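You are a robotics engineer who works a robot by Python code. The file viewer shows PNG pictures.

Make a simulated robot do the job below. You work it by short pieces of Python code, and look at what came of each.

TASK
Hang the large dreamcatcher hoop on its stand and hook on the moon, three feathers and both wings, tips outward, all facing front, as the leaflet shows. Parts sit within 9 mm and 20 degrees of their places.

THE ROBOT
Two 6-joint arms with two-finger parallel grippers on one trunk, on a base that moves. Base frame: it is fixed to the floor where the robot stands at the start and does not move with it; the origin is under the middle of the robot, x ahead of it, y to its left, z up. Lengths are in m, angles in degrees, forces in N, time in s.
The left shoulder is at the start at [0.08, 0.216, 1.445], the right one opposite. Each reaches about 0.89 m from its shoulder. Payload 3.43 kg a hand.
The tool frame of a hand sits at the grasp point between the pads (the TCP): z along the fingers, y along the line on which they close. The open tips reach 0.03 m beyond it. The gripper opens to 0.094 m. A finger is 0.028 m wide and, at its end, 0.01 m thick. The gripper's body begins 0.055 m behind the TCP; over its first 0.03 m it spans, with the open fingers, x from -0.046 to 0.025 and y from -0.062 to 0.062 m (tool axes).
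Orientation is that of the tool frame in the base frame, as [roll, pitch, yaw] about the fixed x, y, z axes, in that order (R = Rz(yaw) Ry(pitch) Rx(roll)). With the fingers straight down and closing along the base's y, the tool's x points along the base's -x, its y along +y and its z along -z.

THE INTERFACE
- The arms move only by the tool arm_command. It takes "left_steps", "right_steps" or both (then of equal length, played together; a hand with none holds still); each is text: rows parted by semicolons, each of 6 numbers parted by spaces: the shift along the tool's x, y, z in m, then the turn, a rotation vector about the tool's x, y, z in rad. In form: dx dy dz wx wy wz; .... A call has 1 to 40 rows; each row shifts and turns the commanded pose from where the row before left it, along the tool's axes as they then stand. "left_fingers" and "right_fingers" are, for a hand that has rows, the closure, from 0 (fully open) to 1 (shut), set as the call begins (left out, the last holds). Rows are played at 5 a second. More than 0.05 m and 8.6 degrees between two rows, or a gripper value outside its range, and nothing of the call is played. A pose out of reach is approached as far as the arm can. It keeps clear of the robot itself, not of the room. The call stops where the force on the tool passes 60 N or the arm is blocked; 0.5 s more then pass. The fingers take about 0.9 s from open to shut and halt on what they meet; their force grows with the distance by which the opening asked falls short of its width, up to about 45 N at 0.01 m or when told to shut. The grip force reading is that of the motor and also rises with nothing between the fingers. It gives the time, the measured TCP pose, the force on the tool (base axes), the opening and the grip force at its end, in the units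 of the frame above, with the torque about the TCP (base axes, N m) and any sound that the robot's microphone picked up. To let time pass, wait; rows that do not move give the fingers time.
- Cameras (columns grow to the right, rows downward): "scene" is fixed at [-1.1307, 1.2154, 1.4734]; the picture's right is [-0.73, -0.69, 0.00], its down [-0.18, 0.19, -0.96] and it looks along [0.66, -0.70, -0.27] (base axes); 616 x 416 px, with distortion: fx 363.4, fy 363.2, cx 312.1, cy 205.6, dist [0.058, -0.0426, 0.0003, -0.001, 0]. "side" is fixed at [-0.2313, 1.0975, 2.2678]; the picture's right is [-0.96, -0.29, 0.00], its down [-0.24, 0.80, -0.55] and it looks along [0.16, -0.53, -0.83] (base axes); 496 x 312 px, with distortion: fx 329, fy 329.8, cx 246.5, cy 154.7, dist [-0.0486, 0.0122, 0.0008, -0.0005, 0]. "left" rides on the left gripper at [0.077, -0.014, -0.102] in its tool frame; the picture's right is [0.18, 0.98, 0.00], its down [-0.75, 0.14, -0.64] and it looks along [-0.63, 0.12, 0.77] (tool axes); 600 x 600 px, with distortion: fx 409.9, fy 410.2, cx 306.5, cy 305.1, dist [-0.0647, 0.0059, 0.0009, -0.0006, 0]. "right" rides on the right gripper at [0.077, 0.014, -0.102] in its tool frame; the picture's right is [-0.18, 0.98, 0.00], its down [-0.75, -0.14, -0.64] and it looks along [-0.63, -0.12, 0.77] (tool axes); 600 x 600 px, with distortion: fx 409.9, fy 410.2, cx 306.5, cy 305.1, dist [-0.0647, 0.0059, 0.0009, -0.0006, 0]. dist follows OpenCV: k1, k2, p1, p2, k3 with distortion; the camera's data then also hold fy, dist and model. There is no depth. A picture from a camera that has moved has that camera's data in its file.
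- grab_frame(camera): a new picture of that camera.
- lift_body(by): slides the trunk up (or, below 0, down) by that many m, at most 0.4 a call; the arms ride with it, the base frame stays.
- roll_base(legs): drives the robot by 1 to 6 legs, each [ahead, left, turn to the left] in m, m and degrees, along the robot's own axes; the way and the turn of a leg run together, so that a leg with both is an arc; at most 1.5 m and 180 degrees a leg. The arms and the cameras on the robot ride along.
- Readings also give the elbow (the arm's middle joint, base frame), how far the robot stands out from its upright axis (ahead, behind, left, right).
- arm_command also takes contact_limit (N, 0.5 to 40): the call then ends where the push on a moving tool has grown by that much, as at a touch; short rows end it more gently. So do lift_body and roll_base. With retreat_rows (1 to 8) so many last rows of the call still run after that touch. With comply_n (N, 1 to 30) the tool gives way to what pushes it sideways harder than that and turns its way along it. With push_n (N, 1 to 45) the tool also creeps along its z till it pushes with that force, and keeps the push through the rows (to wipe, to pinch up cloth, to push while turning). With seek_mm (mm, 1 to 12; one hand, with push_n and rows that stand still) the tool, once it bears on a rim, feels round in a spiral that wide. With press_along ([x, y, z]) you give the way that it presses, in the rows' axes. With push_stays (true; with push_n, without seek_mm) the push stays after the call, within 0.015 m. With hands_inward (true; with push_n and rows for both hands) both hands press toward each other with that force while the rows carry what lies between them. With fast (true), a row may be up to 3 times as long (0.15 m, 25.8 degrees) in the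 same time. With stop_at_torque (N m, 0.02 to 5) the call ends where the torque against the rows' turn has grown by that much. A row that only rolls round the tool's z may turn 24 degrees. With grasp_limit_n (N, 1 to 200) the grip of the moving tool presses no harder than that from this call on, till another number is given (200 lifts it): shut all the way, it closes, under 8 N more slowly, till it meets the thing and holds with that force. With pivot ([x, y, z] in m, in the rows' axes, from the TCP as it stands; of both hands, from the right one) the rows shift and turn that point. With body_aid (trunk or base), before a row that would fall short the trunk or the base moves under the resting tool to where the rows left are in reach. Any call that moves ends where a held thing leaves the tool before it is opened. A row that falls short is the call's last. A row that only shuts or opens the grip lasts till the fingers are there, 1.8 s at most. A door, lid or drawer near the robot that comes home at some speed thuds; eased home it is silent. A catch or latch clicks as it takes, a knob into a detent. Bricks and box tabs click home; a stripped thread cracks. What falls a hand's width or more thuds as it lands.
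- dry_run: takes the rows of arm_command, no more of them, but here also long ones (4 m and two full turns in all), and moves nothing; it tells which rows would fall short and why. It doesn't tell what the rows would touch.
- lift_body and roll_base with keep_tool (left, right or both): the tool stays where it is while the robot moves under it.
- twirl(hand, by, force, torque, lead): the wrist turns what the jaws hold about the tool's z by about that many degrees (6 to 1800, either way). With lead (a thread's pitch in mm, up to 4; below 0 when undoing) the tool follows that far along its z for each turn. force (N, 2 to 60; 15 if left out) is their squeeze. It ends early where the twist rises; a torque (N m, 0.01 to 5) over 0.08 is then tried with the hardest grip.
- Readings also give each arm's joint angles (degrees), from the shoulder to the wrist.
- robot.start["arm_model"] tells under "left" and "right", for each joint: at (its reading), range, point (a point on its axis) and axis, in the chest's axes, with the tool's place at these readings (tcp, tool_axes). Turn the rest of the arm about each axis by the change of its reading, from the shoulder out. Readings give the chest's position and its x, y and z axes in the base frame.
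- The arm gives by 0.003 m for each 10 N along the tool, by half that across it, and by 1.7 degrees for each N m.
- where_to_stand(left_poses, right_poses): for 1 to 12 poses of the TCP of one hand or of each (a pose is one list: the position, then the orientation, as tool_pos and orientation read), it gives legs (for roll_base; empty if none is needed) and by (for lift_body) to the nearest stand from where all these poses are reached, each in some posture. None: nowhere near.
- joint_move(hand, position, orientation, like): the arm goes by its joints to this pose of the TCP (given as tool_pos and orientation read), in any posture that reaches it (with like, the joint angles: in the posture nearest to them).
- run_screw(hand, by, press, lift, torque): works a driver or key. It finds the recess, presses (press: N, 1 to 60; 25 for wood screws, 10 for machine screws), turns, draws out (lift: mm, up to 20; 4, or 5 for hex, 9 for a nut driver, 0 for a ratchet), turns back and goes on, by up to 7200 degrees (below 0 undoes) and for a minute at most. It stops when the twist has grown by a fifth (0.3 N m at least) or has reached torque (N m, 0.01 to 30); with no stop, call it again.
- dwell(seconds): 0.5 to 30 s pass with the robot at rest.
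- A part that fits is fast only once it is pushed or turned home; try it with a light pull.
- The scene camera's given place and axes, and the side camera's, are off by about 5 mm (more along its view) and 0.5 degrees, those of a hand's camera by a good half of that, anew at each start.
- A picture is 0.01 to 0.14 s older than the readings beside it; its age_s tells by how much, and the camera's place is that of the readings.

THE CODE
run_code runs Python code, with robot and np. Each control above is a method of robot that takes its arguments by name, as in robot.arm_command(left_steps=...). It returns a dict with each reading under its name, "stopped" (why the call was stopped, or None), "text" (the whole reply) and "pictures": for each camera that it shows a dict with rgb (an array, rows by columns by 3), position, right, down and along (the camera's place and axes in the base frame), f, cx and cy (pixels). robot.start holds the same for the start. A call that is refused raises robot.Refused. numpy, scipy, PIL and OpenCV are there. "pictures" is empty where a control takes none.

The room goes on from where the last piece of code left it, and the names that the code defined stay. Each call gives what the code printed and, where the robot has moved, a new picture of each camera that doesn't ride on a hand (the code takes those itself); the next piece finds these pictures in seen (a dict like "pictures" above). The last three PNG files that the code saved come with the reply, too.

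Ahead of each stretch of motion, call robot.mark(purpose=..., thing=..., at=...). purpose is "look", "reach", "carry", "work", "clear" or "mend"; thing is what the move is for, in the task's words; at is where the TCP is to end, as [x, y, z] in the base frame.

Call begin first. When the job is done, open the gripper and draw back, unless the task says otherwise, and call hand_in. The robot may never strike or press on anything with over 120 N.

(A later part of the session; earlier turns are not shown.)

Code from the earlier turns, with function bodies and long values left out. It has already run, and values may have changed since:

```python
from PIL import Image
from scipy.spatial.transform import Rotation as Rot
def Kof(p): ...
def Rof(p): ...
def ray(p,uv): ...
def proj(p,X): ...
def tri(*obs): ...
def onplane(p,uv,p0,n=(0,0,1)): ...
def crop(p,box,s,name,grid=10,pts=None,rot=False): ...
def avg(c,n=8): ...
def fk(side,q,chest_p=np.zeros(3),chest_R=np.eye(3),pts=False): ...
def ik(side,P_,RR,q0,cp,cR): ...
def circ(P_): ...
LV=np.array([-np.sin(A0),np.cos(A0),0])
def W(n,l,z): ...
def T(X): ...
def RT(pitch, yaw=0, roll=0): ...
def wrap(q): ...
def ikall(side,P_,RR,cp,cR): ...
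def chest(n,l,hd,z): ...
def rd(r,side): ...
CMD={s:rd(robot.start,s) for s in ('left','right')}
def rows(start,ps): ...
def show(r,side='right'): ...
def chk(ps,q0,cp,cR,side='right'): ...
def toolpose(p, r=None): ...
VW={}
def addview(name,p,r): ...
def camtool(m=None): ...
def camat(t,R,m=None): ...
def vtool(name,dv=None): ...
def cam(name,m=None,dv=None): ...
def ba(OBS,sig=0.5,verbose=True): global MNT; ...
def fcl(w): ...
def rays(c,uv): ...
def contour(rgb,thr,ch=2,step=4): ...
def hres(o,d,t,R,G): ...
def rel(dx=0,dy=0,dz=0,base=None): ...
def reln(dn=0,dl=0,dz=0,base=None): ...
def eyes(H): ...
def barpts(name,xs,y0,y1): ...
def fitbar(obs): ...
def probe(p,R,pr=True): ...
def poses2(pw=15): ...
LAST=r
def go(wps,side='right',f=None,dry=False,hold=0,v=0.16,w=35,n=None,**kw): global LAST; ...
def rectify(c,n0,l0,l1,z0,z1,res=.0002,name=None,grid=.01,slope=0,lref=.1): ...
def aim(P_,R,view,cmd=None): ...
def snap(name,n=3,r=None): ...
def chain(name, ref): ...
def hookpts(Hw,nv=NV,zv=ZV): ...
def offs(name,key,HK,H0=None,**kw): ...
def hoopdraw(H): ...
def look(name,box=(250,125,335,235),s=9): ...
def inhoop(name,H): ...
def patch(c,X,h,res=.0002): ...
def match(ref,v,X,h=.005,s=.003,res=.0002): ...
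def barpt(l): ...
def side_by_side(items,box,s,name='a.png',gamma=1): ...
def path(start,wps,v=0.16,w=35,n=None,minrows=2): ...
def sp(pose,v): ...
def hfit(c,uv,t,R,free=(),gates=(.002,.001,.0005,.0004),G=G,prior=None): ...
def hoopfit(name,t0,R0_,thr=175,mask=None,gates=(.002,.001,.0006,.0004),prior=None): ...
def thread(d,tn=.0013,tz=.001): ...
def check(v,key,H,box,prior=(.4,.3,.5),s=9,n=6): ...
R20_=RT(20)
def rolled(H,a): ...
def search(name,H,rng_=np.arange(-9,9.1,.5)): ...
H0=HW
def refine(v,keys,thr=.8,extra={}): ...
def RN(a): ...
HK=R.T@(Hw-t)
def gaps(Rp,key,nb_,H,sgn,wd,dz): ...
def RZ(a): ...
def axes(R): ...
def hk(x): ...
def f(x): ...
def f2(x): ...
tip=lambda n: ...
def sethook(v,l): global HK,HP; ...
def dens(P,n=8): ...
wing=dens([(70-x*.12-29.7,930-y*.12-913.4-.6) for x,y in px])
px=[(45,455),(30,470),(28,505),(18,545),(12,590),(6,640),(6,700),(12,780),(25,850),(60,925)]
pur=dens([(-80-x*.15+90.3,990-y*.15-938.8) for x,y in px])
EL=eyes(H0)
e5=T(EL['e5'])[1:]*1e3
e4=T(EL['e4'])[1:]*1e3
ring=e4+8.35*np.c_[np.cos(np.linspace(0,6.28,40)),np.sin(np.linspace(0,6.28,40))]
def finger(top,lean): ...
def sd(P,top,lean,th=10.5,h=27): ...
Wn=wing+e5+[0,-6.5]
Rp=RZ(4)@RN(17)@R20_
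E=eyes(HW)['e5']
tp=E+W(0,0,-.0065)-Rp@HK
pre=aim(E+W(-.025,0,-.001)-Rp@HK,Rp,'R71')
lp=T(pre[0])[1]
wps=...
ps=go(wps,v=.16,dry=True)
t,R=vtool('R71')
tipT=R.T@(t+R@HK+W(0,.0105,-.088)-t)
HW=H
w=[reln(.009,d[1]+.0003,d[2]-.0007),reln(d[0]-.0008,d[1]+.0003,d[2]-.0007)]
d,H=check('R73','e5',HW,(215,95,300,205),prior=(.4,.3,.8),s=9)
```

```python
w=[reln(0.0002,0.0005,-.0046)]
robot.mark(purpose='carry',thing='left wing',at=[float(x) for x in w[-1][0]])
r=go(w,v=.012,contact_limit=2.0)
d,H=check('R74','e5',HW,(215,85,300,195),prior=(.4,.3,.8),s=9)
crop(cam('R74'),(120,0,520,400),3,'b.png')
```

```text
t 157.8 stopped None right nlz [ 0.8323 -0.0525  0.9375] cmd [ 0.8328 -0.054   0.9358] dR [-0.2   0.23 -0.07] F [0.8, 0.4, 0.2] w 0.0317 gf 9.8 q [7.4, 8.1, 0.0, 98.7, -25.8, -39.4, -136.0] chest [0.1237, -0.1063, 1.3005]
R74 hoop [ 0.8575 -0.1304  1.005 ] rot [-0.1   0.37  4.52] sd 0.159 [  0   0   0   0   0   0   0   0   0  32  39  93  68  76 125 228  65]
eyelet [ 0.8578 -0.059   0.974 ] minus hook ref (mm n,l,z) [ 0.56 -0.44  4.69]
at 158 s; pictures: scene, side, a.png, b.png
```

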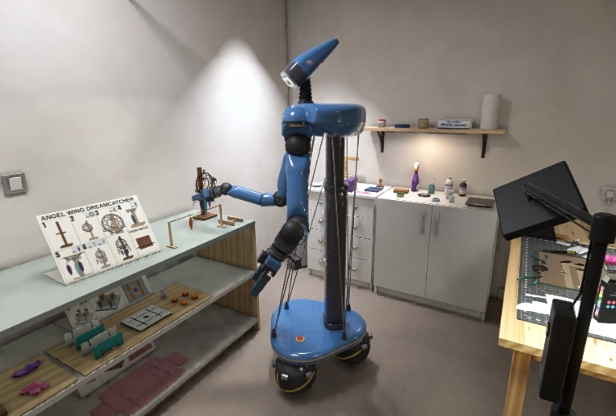

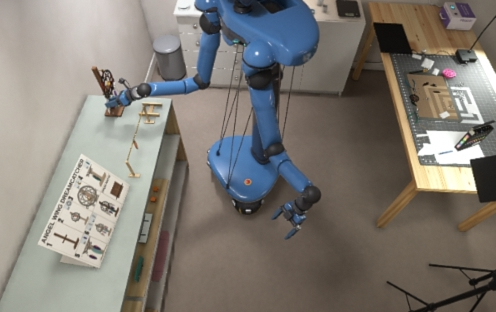

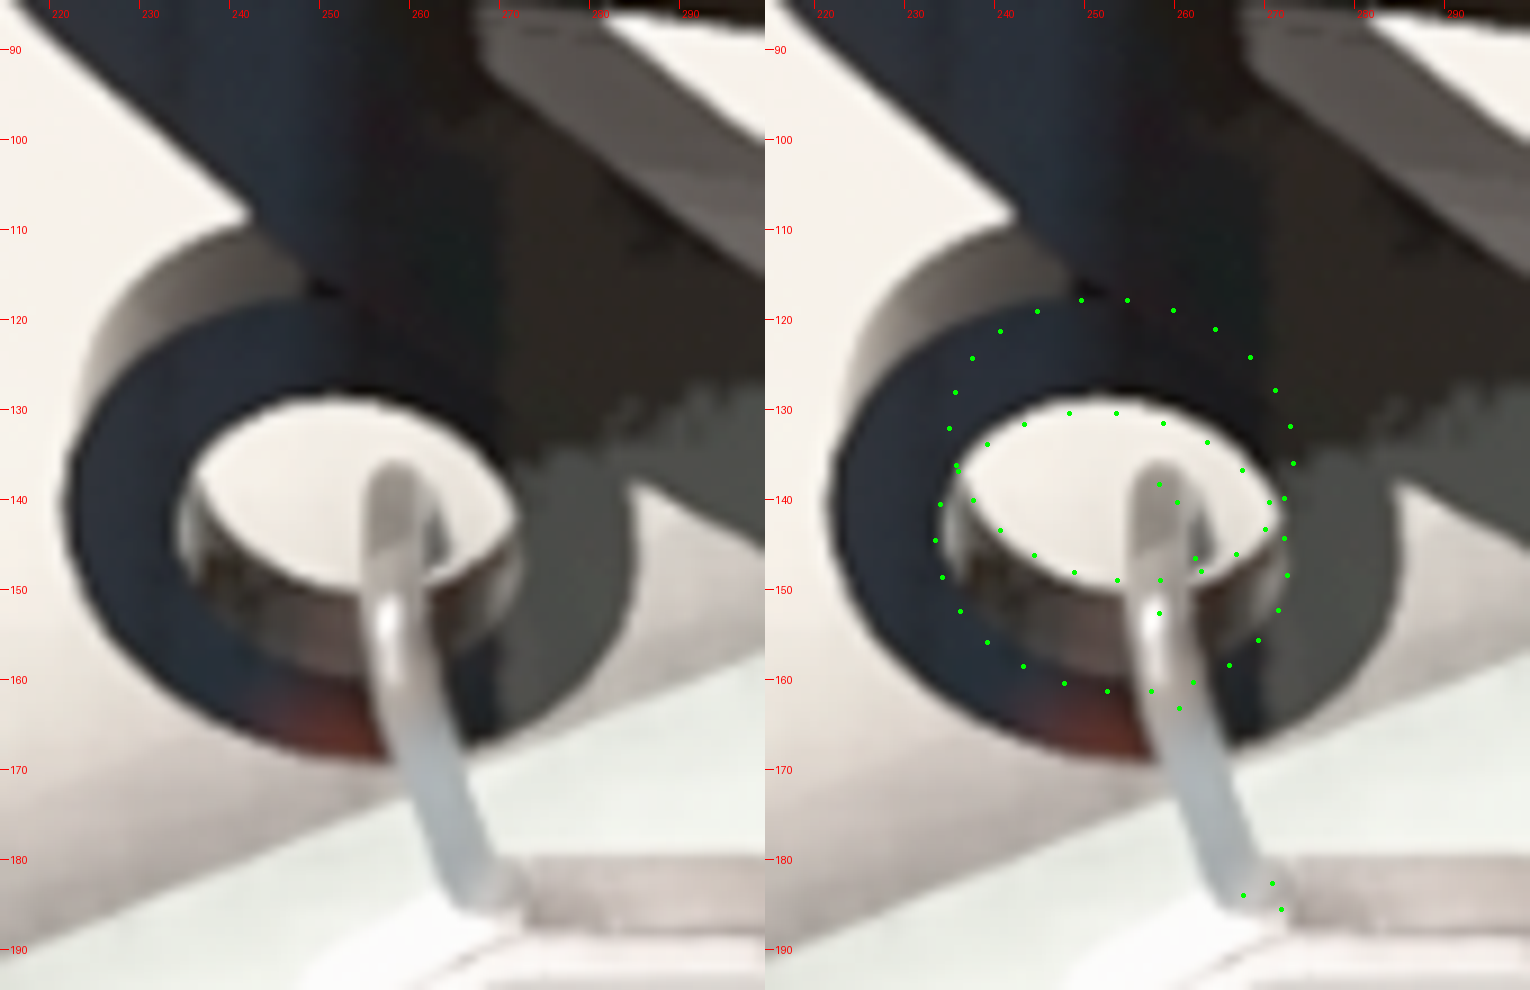

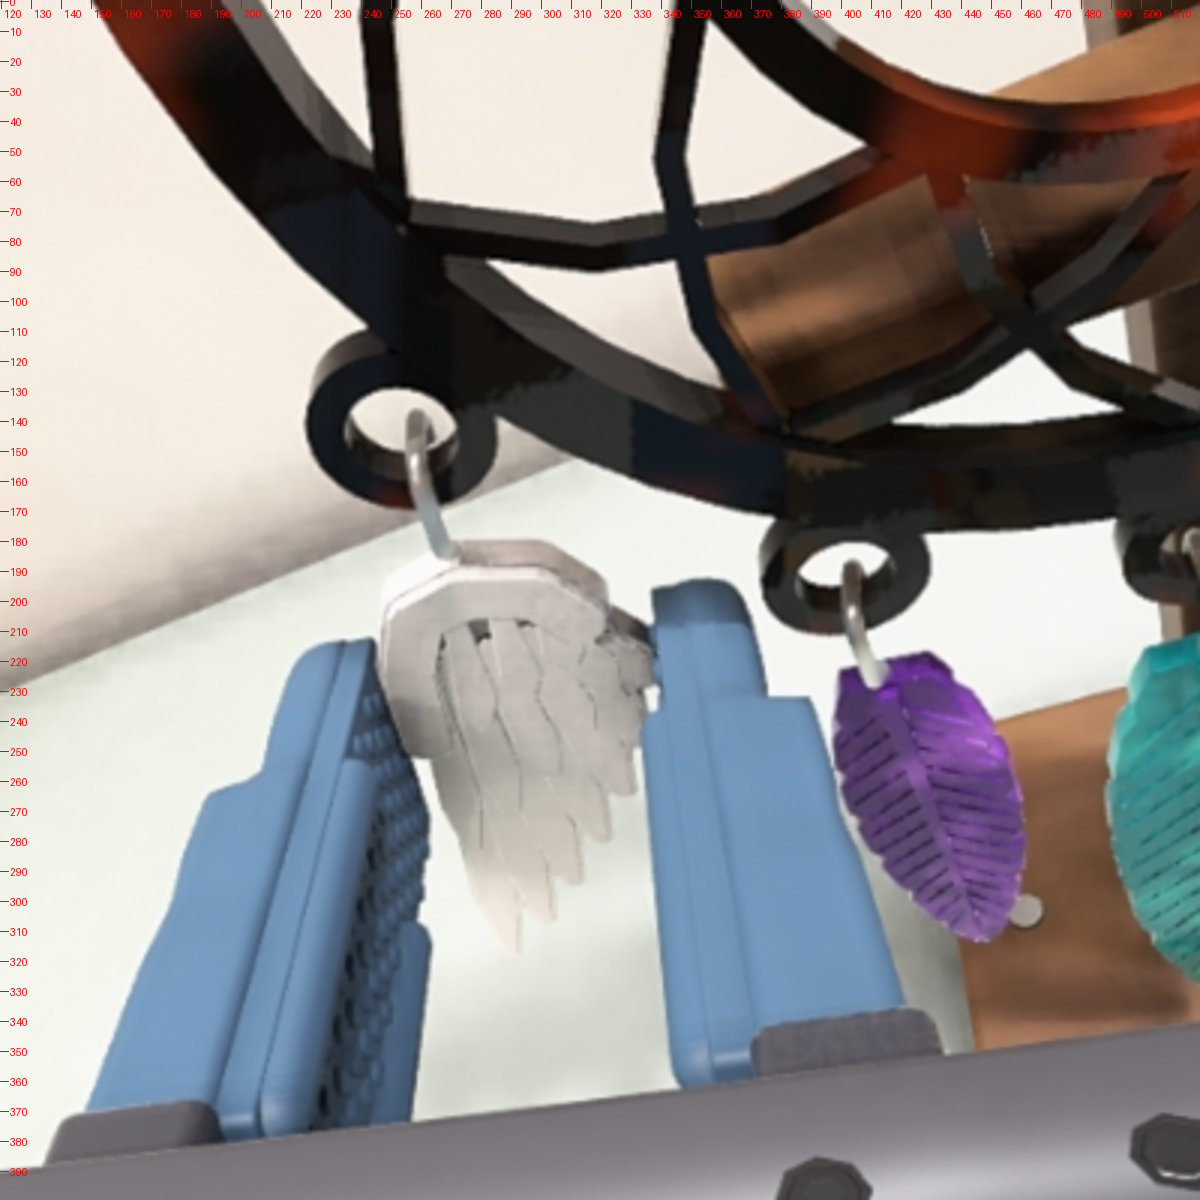

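```python
HW=H
w=[reln(0,-0.0003,-.0026)]
robot.mark(purpose='carry',thing='left wing',at=[float(x) for x in w[-1][0]])
r=go(w,v=.012,contact_limit=2.0)
d,H=check('R75','e5',HW,(215,85,300,195),prior=(.4,.3,.8),s=9)
crop(cam('R75'),(120,0,520,400),3,'b.png')
```

```text
t 159.3 stopped stopped in row 4 (right hand): the force on the tool changed by as much as was asked; the commanded pose now lies on the row's line, as far along as the tool got right nlz [ 0.8323 -0.0532  0.936 ] cmd [ 0.8328 -0.0543  0.9332] dR [-0.37  0.39 -0.04] F [0.6, 0.3, 0.8] w 0.0317 gf 10.0 q [7.4, 8.0, 0.0, 98.5, -26.1, -39.1, -135.7] chest [0.1236, -0.1065, 1.3005]
   ! stopped in row 4 (right hand): the force on the tool changed by as much as was asked; the commanded pose now lies on the row's line, as far along as the tool got
CMD reset
R75 hoop [ 0.8567 -0.1315  1.004 ] rot [-0.49  0.36  4.07] sd 0.153 [  0   0   0   0   0   0   0   0   0  28  40  97  70  83 114 228  56]
eyelet [ 0.8575 -0.0604  0.9724] minus hook ref (mm n,l,z) [ 1.14 -1.08  5.63]
at 159 s; pictures: scene, side, a.png, b.png
```

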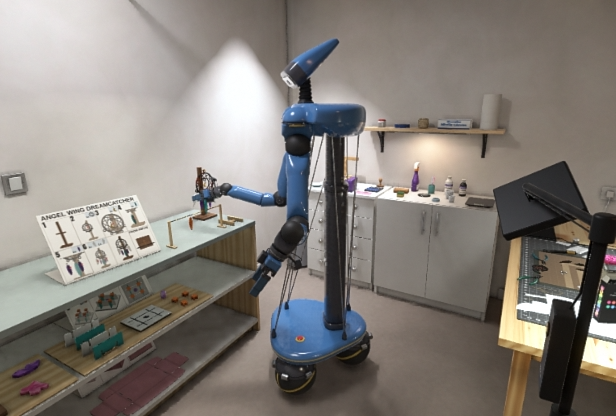

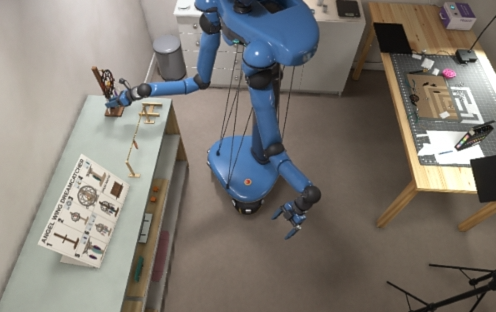

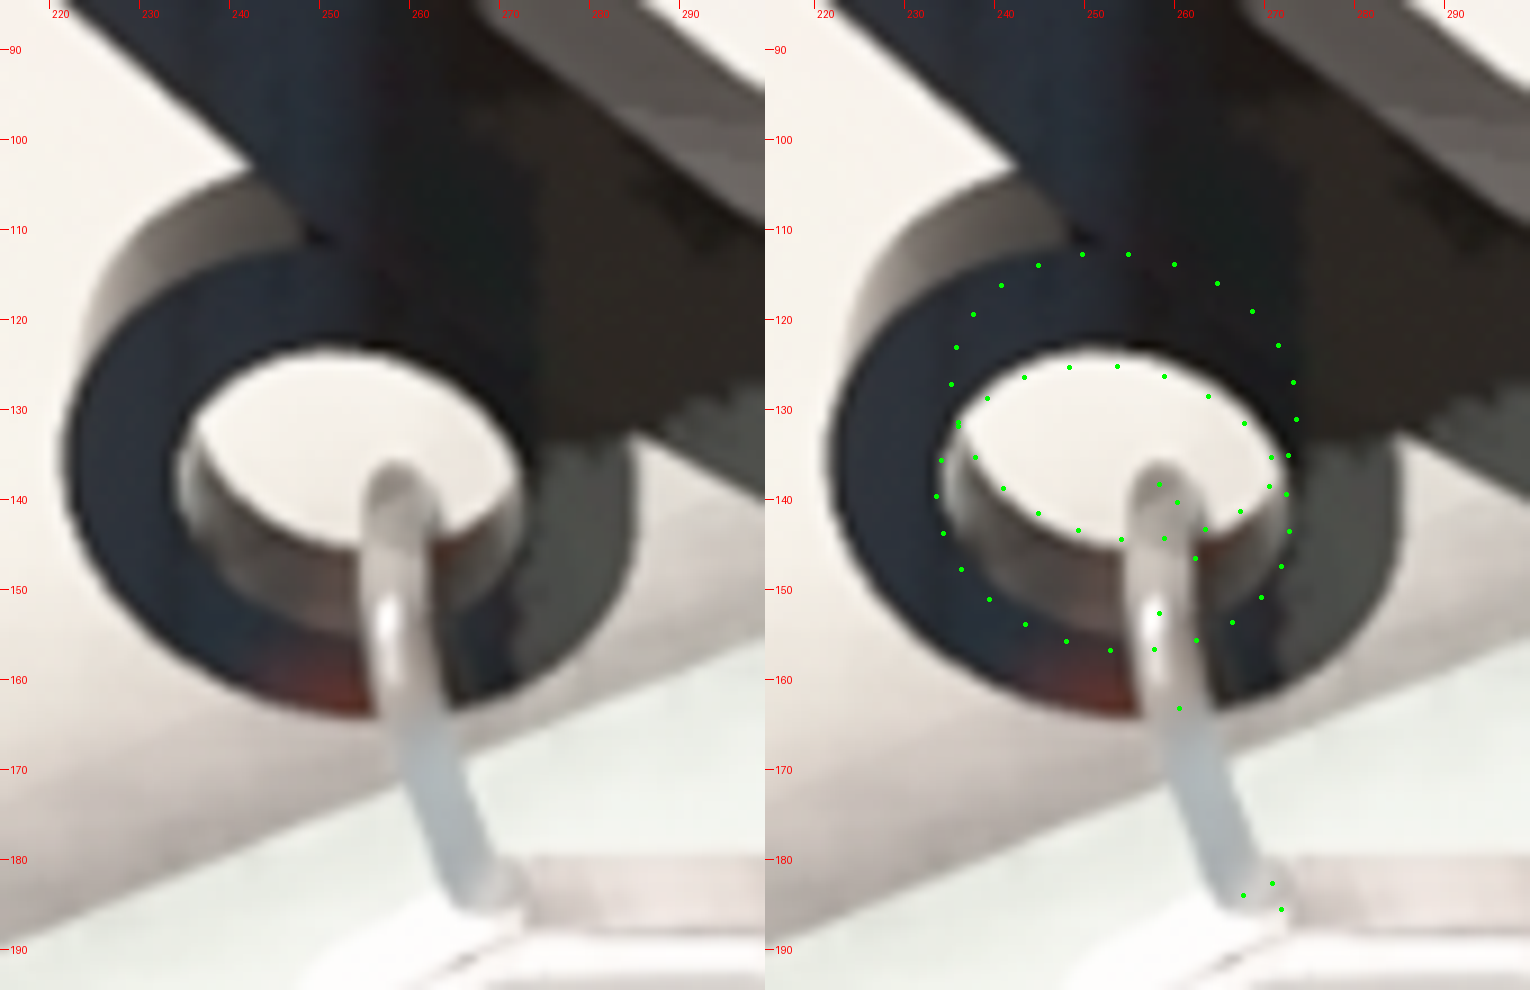

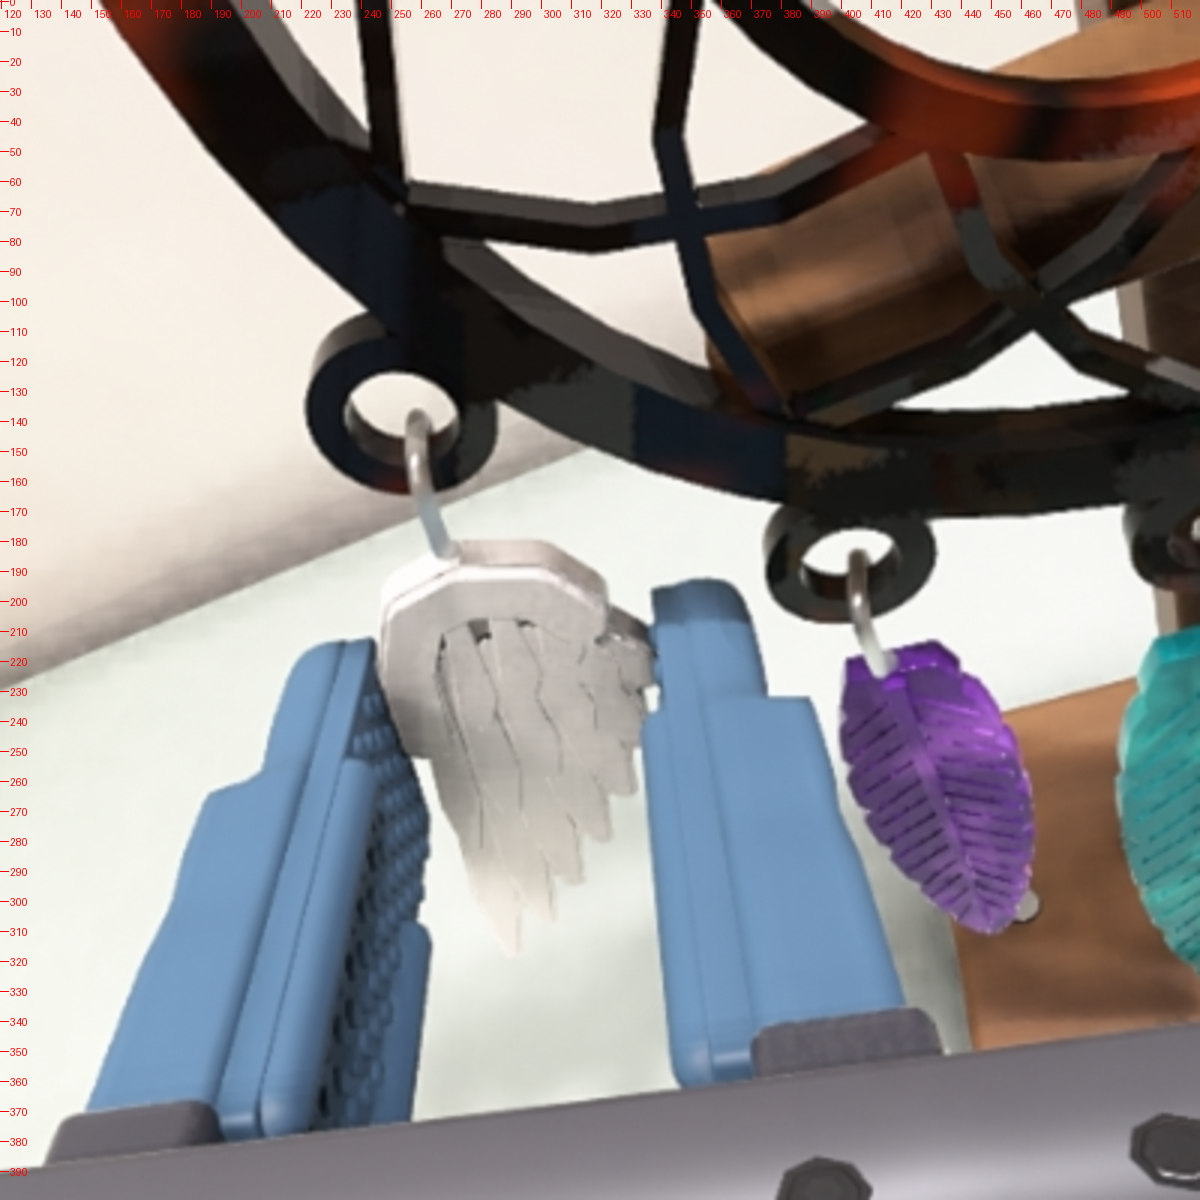

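```python
HW=H
robot.mark(purpose='clear',thing='left wing',at=[float(x) for x in reln(0,-.01,-.026)[0]])
r=go([reln(0,-.0005,-.0005)],f=fcl(.0317+.0065),n=1)
d,H=check('R76','e5',HW,(215,85,320,215),prior=(.4,.3,.8),s=7)
c=cam('R76');crop(c,(120,0,520,400),3,'b.png')
t,R=vtool('R76');w_=LAST['right_opening'] if 'right_opening' in LAST else None
print(w_,'inner pad top',T(t+R@[.014,.019,.0204]),'top eye',T(eyes(H)['top']))
```

```text
t 160.0 stopped None right nlz [ 0.8315 -0.0534  0.9347] cmd [ 0.8323 -0.0537  0.9355] dR [ 0.09 -0.1   0.03] F [-0.2, -0.1, -0.1] w 0.0385 gf 0.1 q [7.4, 8.0, 0.0, 98.5, -26.1, -39.1, -135.6] chest [0.1237, -0.1062, 1.3005]
R76 hoop [ 0.8551 -0.1334  1.0033] rot [-0.61  1.59  3.91] sd 0.198 [  0   0   0   0   0   0   0   0   0  15  36 101  70  91 244 149  47]
eyelet [ 0.8568 -0.0624  0.9716] minus hook ref (mm n,l,z) [ 0.87 -3.07  5.63]
None inner pad top [ 0.8569 -0.072   0.9347] top eye [ 0.853  -0.1387  1.0809]
at 160 s; pictures: scene, side, a.png, b.png
```

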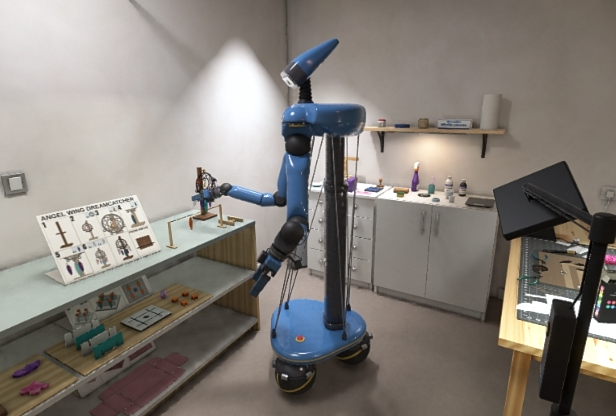

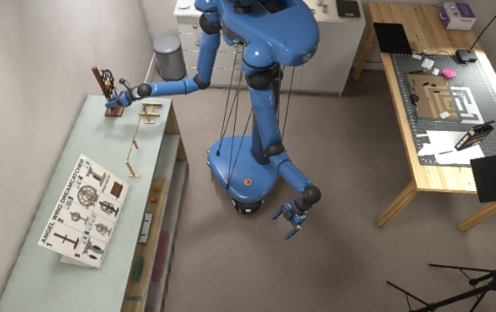

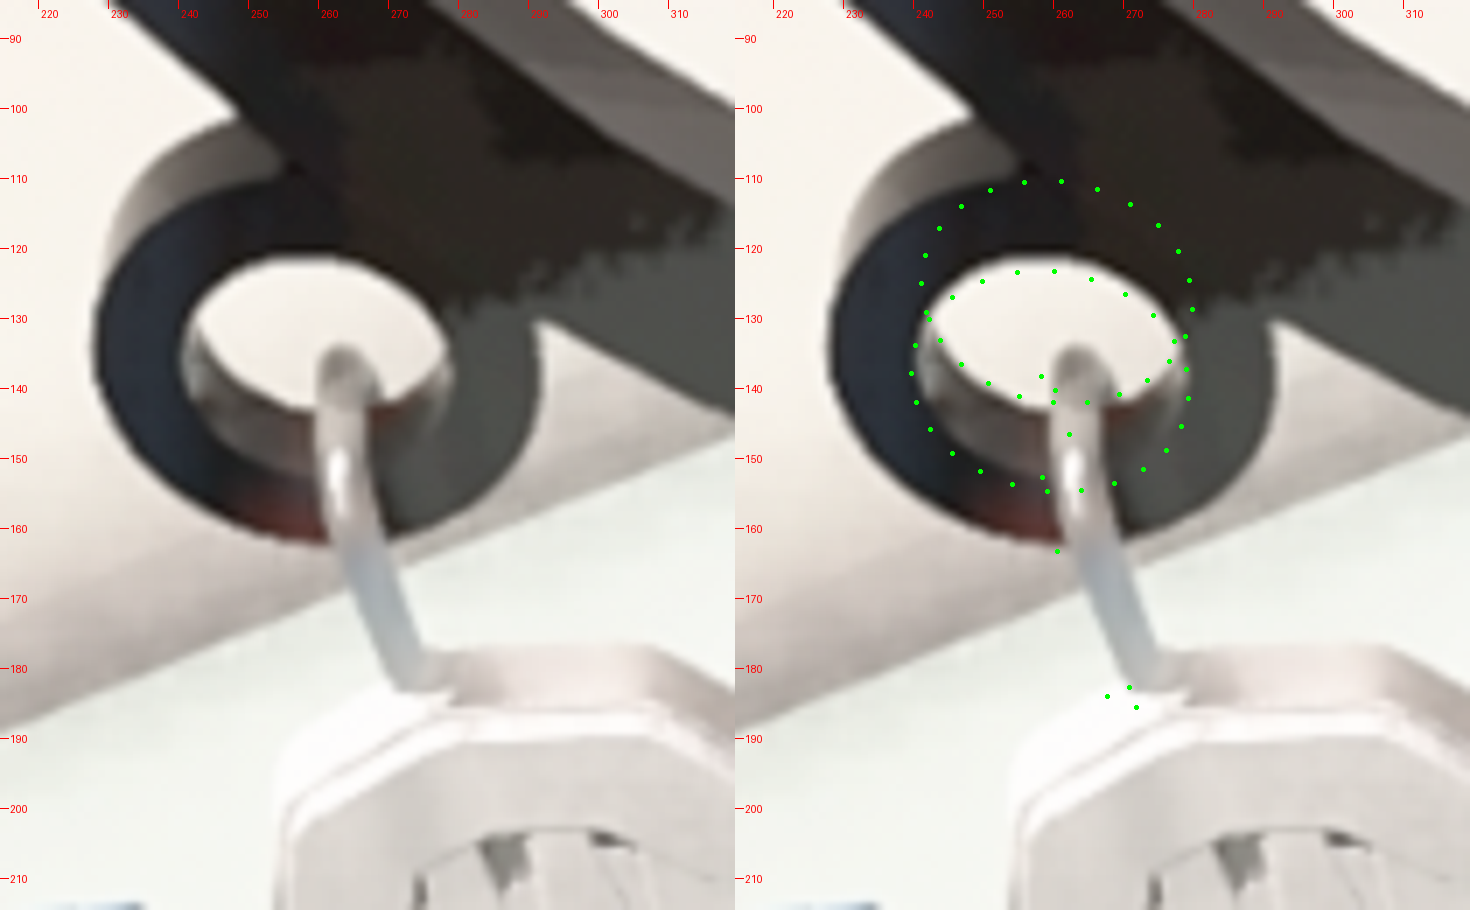

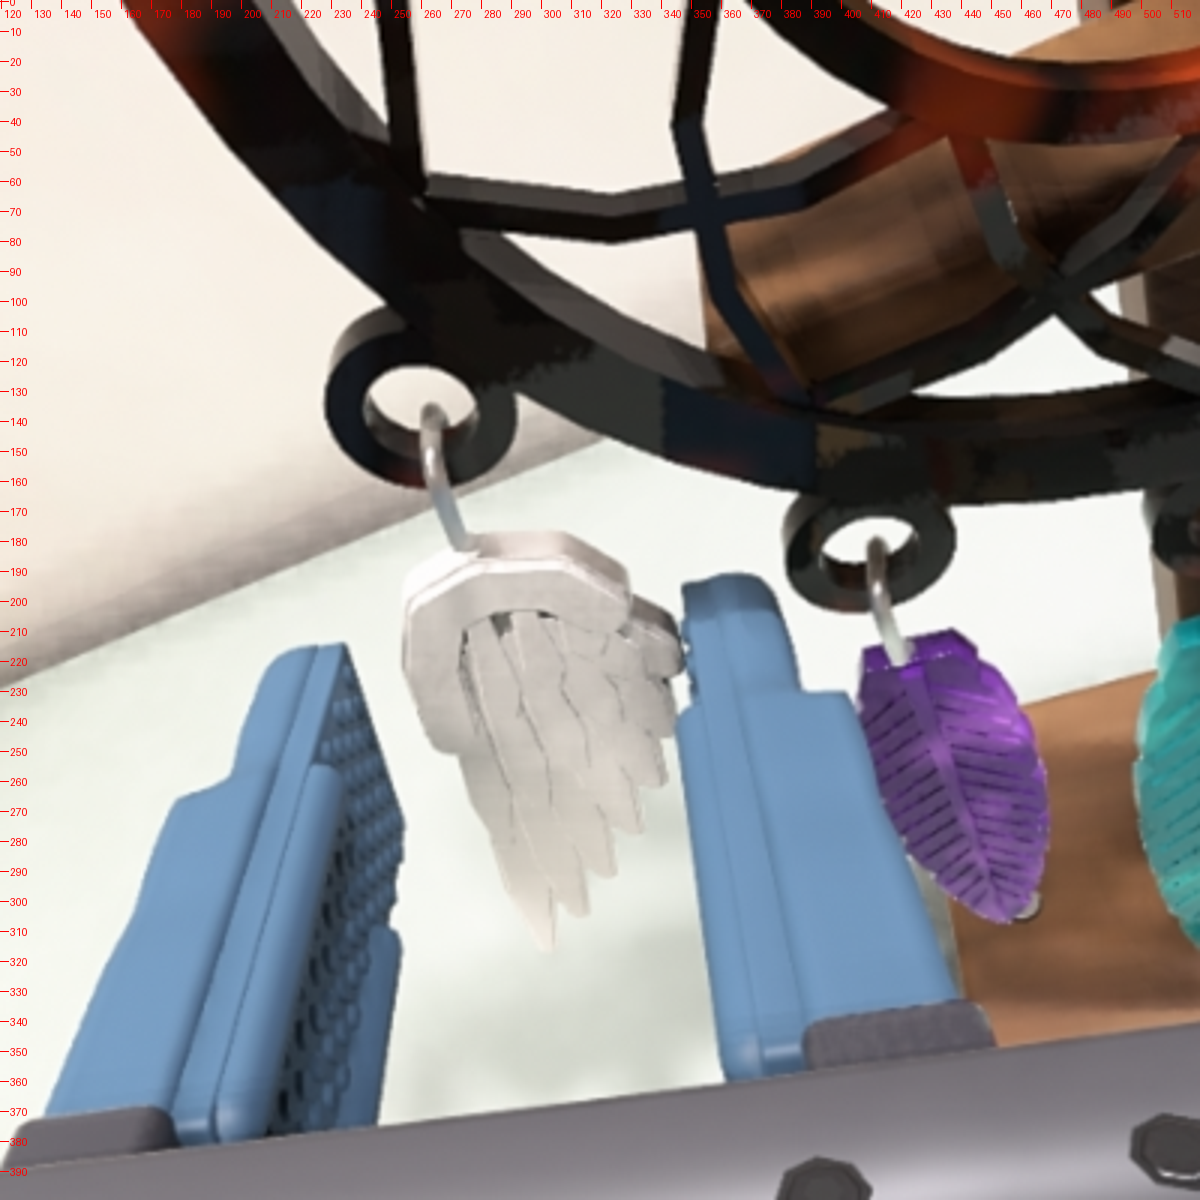

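```python
def clear(t,R):
    P=np.array([W(n,l,.919) for n in (.655,.665) for l in (-.042,-.052)]+[barpt(l) for l in (-.04,-.02,0)])
    Q=(P-t)@R;i=np.argmin(np.hypot(Q[:,0],Q[:,1]));return np.round(Q[i],3),round(float(np.hypot(*Q[i,:2])),4)
for v in VW:
    try: t,R=vtool(v)
    except Exception: continue
    p=T(t)
    if p[0]>.8 and p[1]>-.15 and p[2]<.96: print(v,np.round(p,3),np.round(T(R[:,2]),2),clear(t,R))
t,R=vtool('R76');print('target',clear(t+W(0,-.010,-.027),R),'back',clear(t+W(-.015,-.010,-.025),R),clear(t+W(-.04,-.010,0),R))
```

```text
R31 [ 0.811 -0.138  0.879] [ 1. -0. -0.] (array([ 0.04 , -0.086, -0.157]), 0.0947)
R32 [ 0.834 -0.137  0.879] [ 1. -0. -0.] (array([ 0.04 , -0.085, -0.179]), 0.0934)
R33 [ 0.834 -0.138  0.873] [ 1. -0. -0.] (array([ 0.046, -0.085, -0.179]), 0.0969)
R34 [ 0.835 -0.138  0.871] [ 1. -0. -0.] (array([ 0.047, -0.085, -0.18 ]), 0.0974)
R51 [ 0.812 -0.095  0.904] [ 0.94  0.02 -0.35] (array([-0.04 , -0.043, -0.142]), 0.0585)
R52 [ 0.836 -0.095  0.903] [ 0.94  0.02 -0.34] (array([-0.047, -0.043, -0.165]), 0.0636)
R53 [ 0.837 -0.095  0.9  ] [ 0.94  0.02 -0.34] (array([-0.044, -0.043, -0.167]), 0.0616)
R54 [ 0.837 -0.095  0.898] [ 0.94  0.02 -0.34] (array([-0.042, -0.042, -0.168]), 0.0601)
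R72 [ 0.81  -0.053  0.942] [ 0.93  0.16 -0.32] (array([-0.073, -0.004, -0.127]), 0.0728)
R73 [ 0.832 -0.054  0.941] [ 0.93  0.16 -0.32] (array([-0.08 , -0.006, -0.148]), 0.0799)
R74 [ 0.833 -0.053  0.938] [ 0.93  0.16 -0.32] (array([-0.077, -0.006, -0.151]), 0.0769)
R75 [ 0.832 -0.054  0.935] [ 0.93  0.16 -0.32] (array([-0.074, -0.007, -0.151]), 0.0744)
R76 [ 0.832 -0.054  0.934] [ 0.93  0.16 -0.32] (array([-0.073, -0.008, -0.15 ]), 0.0737)
target (array([-0.051, -0.025, -0.157]), 0.0572) back (array([-0.048, -0.024, -0.143]), 0.0534) (array([-0.062, -0.015, -0.111]), 0.0633)
at 160 s; pictures: none, as the robot has not moved
```

```python
p0,R0c=CMD['right'];Pc=np.array([.014,.019,.0204])
def slide(dl,dz,dp,dn=0):
    R2=Rot.from_rotvec(LV*np.radians(dp)).as_matrix()@R0c
    return (p0+R0c@Pc+W(dn,dl,dz)-R2@Pc,R2)
w=[slide(-.005,-.010,1.5),slide(-.0102,-.027,4)]
print(clear(*w[-1]))
robot.mark(purpose='clear',thing='left wing',at=[float(x) for x in w[-1][0]])
r=go(w,v=.025,contact_limit=3)
snap('R77',8)
c=cam('R77');crop(c,(120,0,520,400),3,'b.png')
H=hoopfit('R77',*search('R77',HW),prior=(.4,.3,.8))
t,R=vtool('R77');print('pad top',T(t+R@Pc),{k:np.round(T(v),4).tolist() for k,v in eyes(H[:2]).items()})
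rectify(c,.858,-.04,-.14,.85,.99,res=.00014,name='a.png')
```

```text
(array([-0.065, -0.021, -0.154]), 0.0682)
t 162.0 stopped None right nlz [ 0.8322 -0.0636  0.9108] cmd [ 0.8324 -0.0639  0.9103] dR [ 0.48 -0.47  0.13] F [0.0, 0.5, -0.6] w 0.0385 gf 0.1 q [9.3, 7.8, 0.0, 96.7, -20.9, -40.1, -139.0] chest [0.1238, -0.1063, 1.3005]
roll search -4.0
R77 hoop [ 0.8574 -0.1375  1.0048] rot [-0.25  0.29 -0.06] sd 0.158 [  0   0   0   0   0   0   0   0  18  63  57 125  93 149  76 161   0]
pad top [ 0.858  -0.0821  0.9094] {'top': [0.857, -0.1374, 1.0826], 'moon': [0.8573, -0.1375, 1.0291], 'e1': [0.8573, -0.2062, 0.9683], 'e2': [0.8576, -0.1729, 0.9355], 'e3': [0.8578, -0.1376, 0.927], 'e4': [0.8579, -0.1022, 0.9354], 'e5': [0.8579, -0.0688, 0.9682]}
at 162 s; pictures: scene, side, b.png, a.png
```

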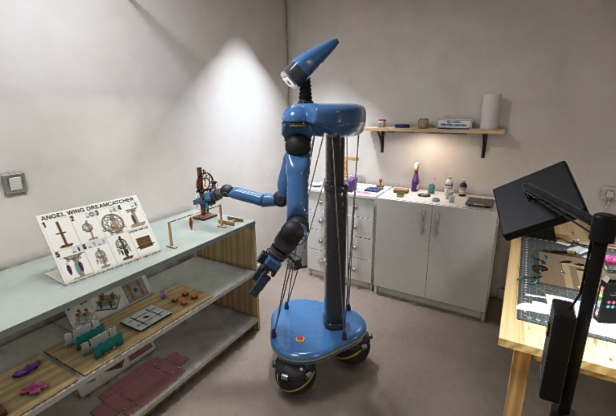

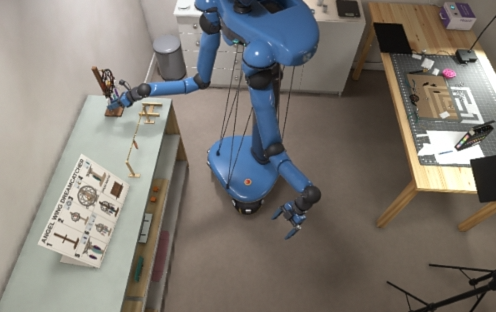

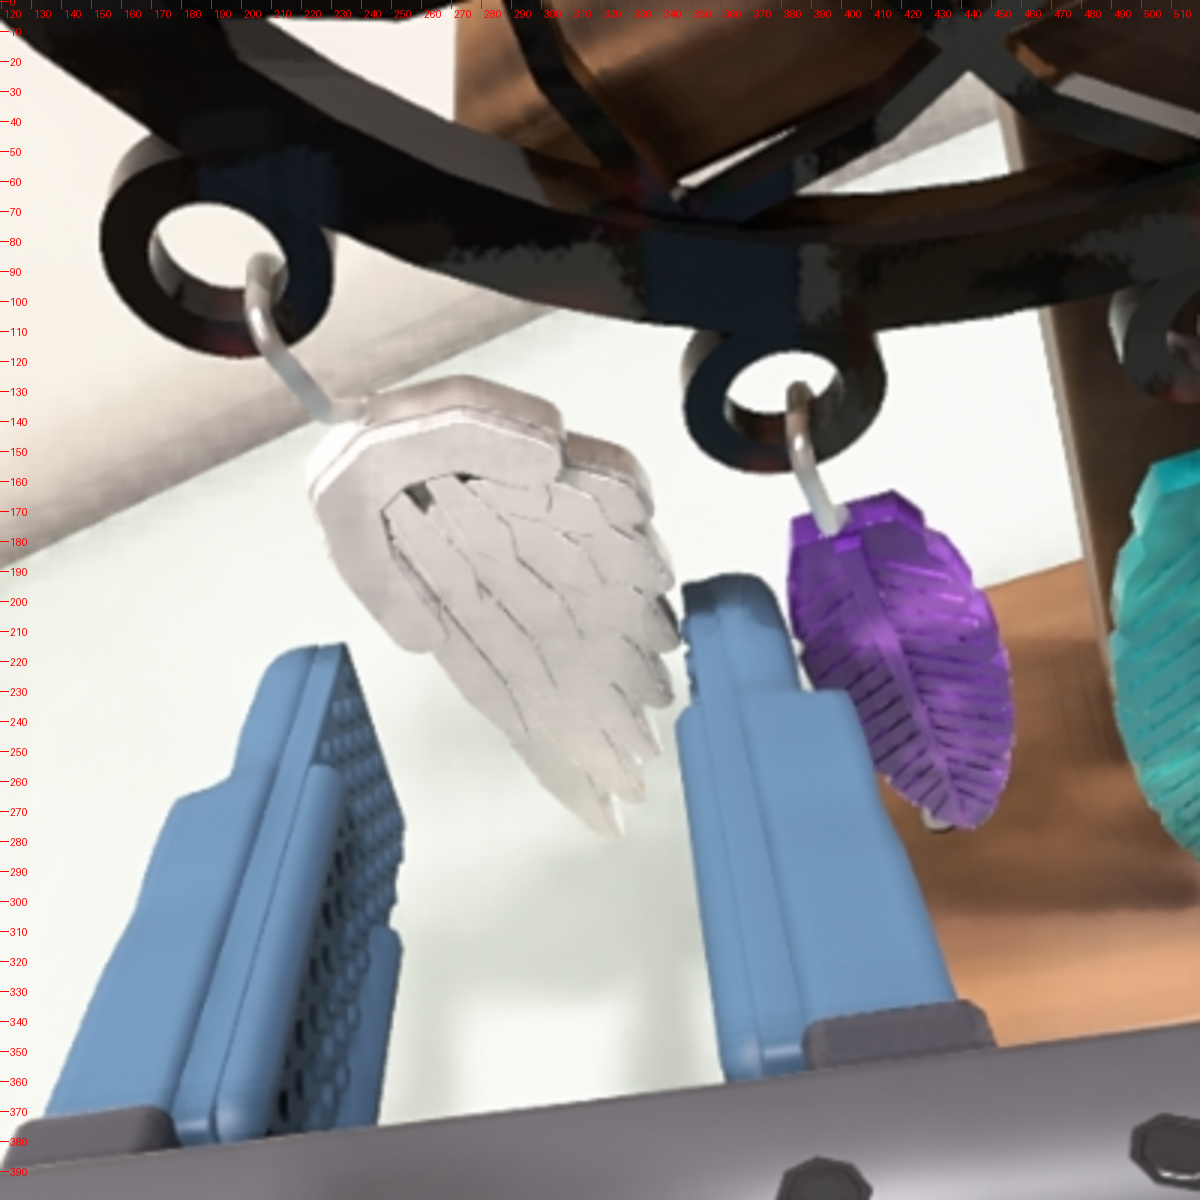

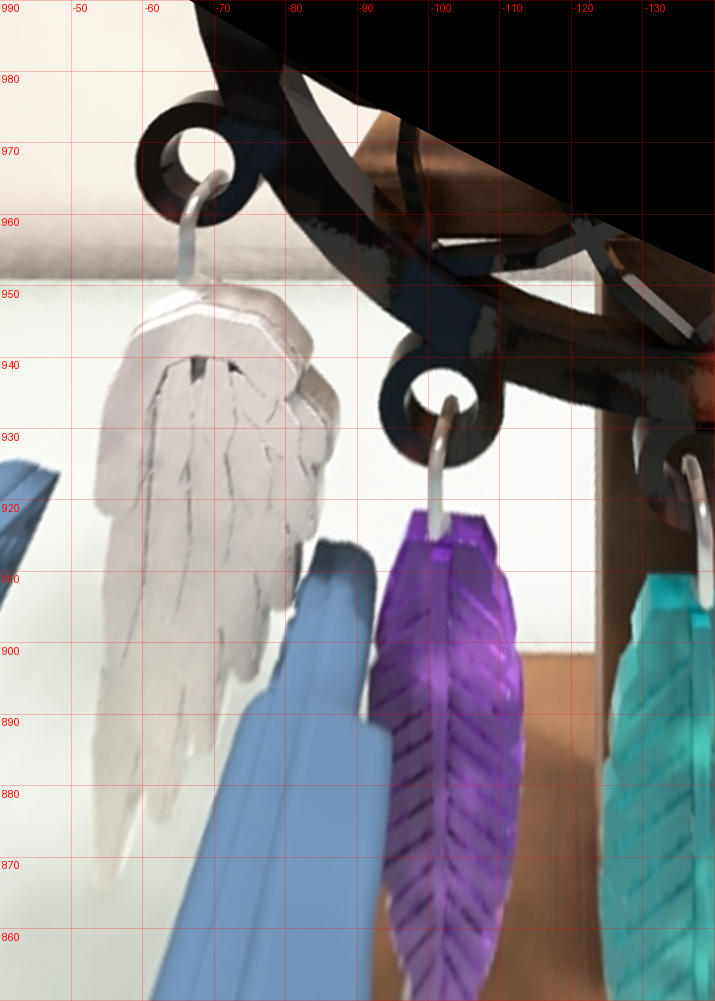

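```python
HW=H[:2]
p1,R1=CMD['right']
w=[sp((p1-R1[:,2]*.014,R1),.025),(p1-R1[:,2]*.045+W(0,0,.008),R1)]
print([clear(*x[:2]) for x in w],T(w[-1][0]))
robot.mark(purpose='clear',thing='left wing',at=[float(x) for x in w[-1][0]])
r=go(w,v=.07)
snap('R78',8)
H=hoopfit('R78',*HW,prior=(.4,.3,.8));HW=H[:2]
c=cam('R78');E=eyes(HW)
pts=np.vstack([proj(c,hookpts(E[k]+W(0,0,-.0065))) for k in ('e5','e4','e3')])
x0,y0=(pts.min(0)-[35,35]).astype(int);x1,y1=(pts.max(0)+[30,25]).astype(int);y0=max(y0,0)
g_=np.clip(255*(VW['R78']['rgb']/255.)**.8,0,255).astype(np.uint8)
im1=crop(g_,(x0,y0,x1,y1),5.5,None);im2=crop(g_,(x0,y0,x1,y1),5.5,None,pts=pts)
o=Image.new('RGB',(im1.size[0],2*im1.size[1]));o.paste(im1,(0,0));o.paste(im2,(0,im1.size[1]));o.save('a.png')
rectify(c,.857,-.04,-.23,.84,.99,res=.00016,name='b.png')
```

```text
[(array([-0.065, -0.021, -0.14 ]), 0.0682), (array([-0.072, -0.018, -0.105]), 0.0743)] [ 0.7915 -0.071   0.9357]
t 163.9 stopped None right nlz [ 0.7918 -0.0712  0.9365] cmd [ 0.7915 -0.071   0.9357] dR [ 0.4  -0.44  0.17] F [0.5, -0.5, 0.0] w 0.0385 gf 0.0 q [7.7, 2.4, 0.0, 107.9, -20.7, -46.1, -140.0] chest [0.1236, -0.1064, 1.3005]
R78 hoop [ 0.8577 -0.1367  1.0051] rot [-0.34  0.22  0.02] sd 0.155 [  0   0   0   0   0   0  57  47   0  32  51  93  61 103  73 102   0]
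at 164 s; pictures: scene, side, a.png, b.png
```

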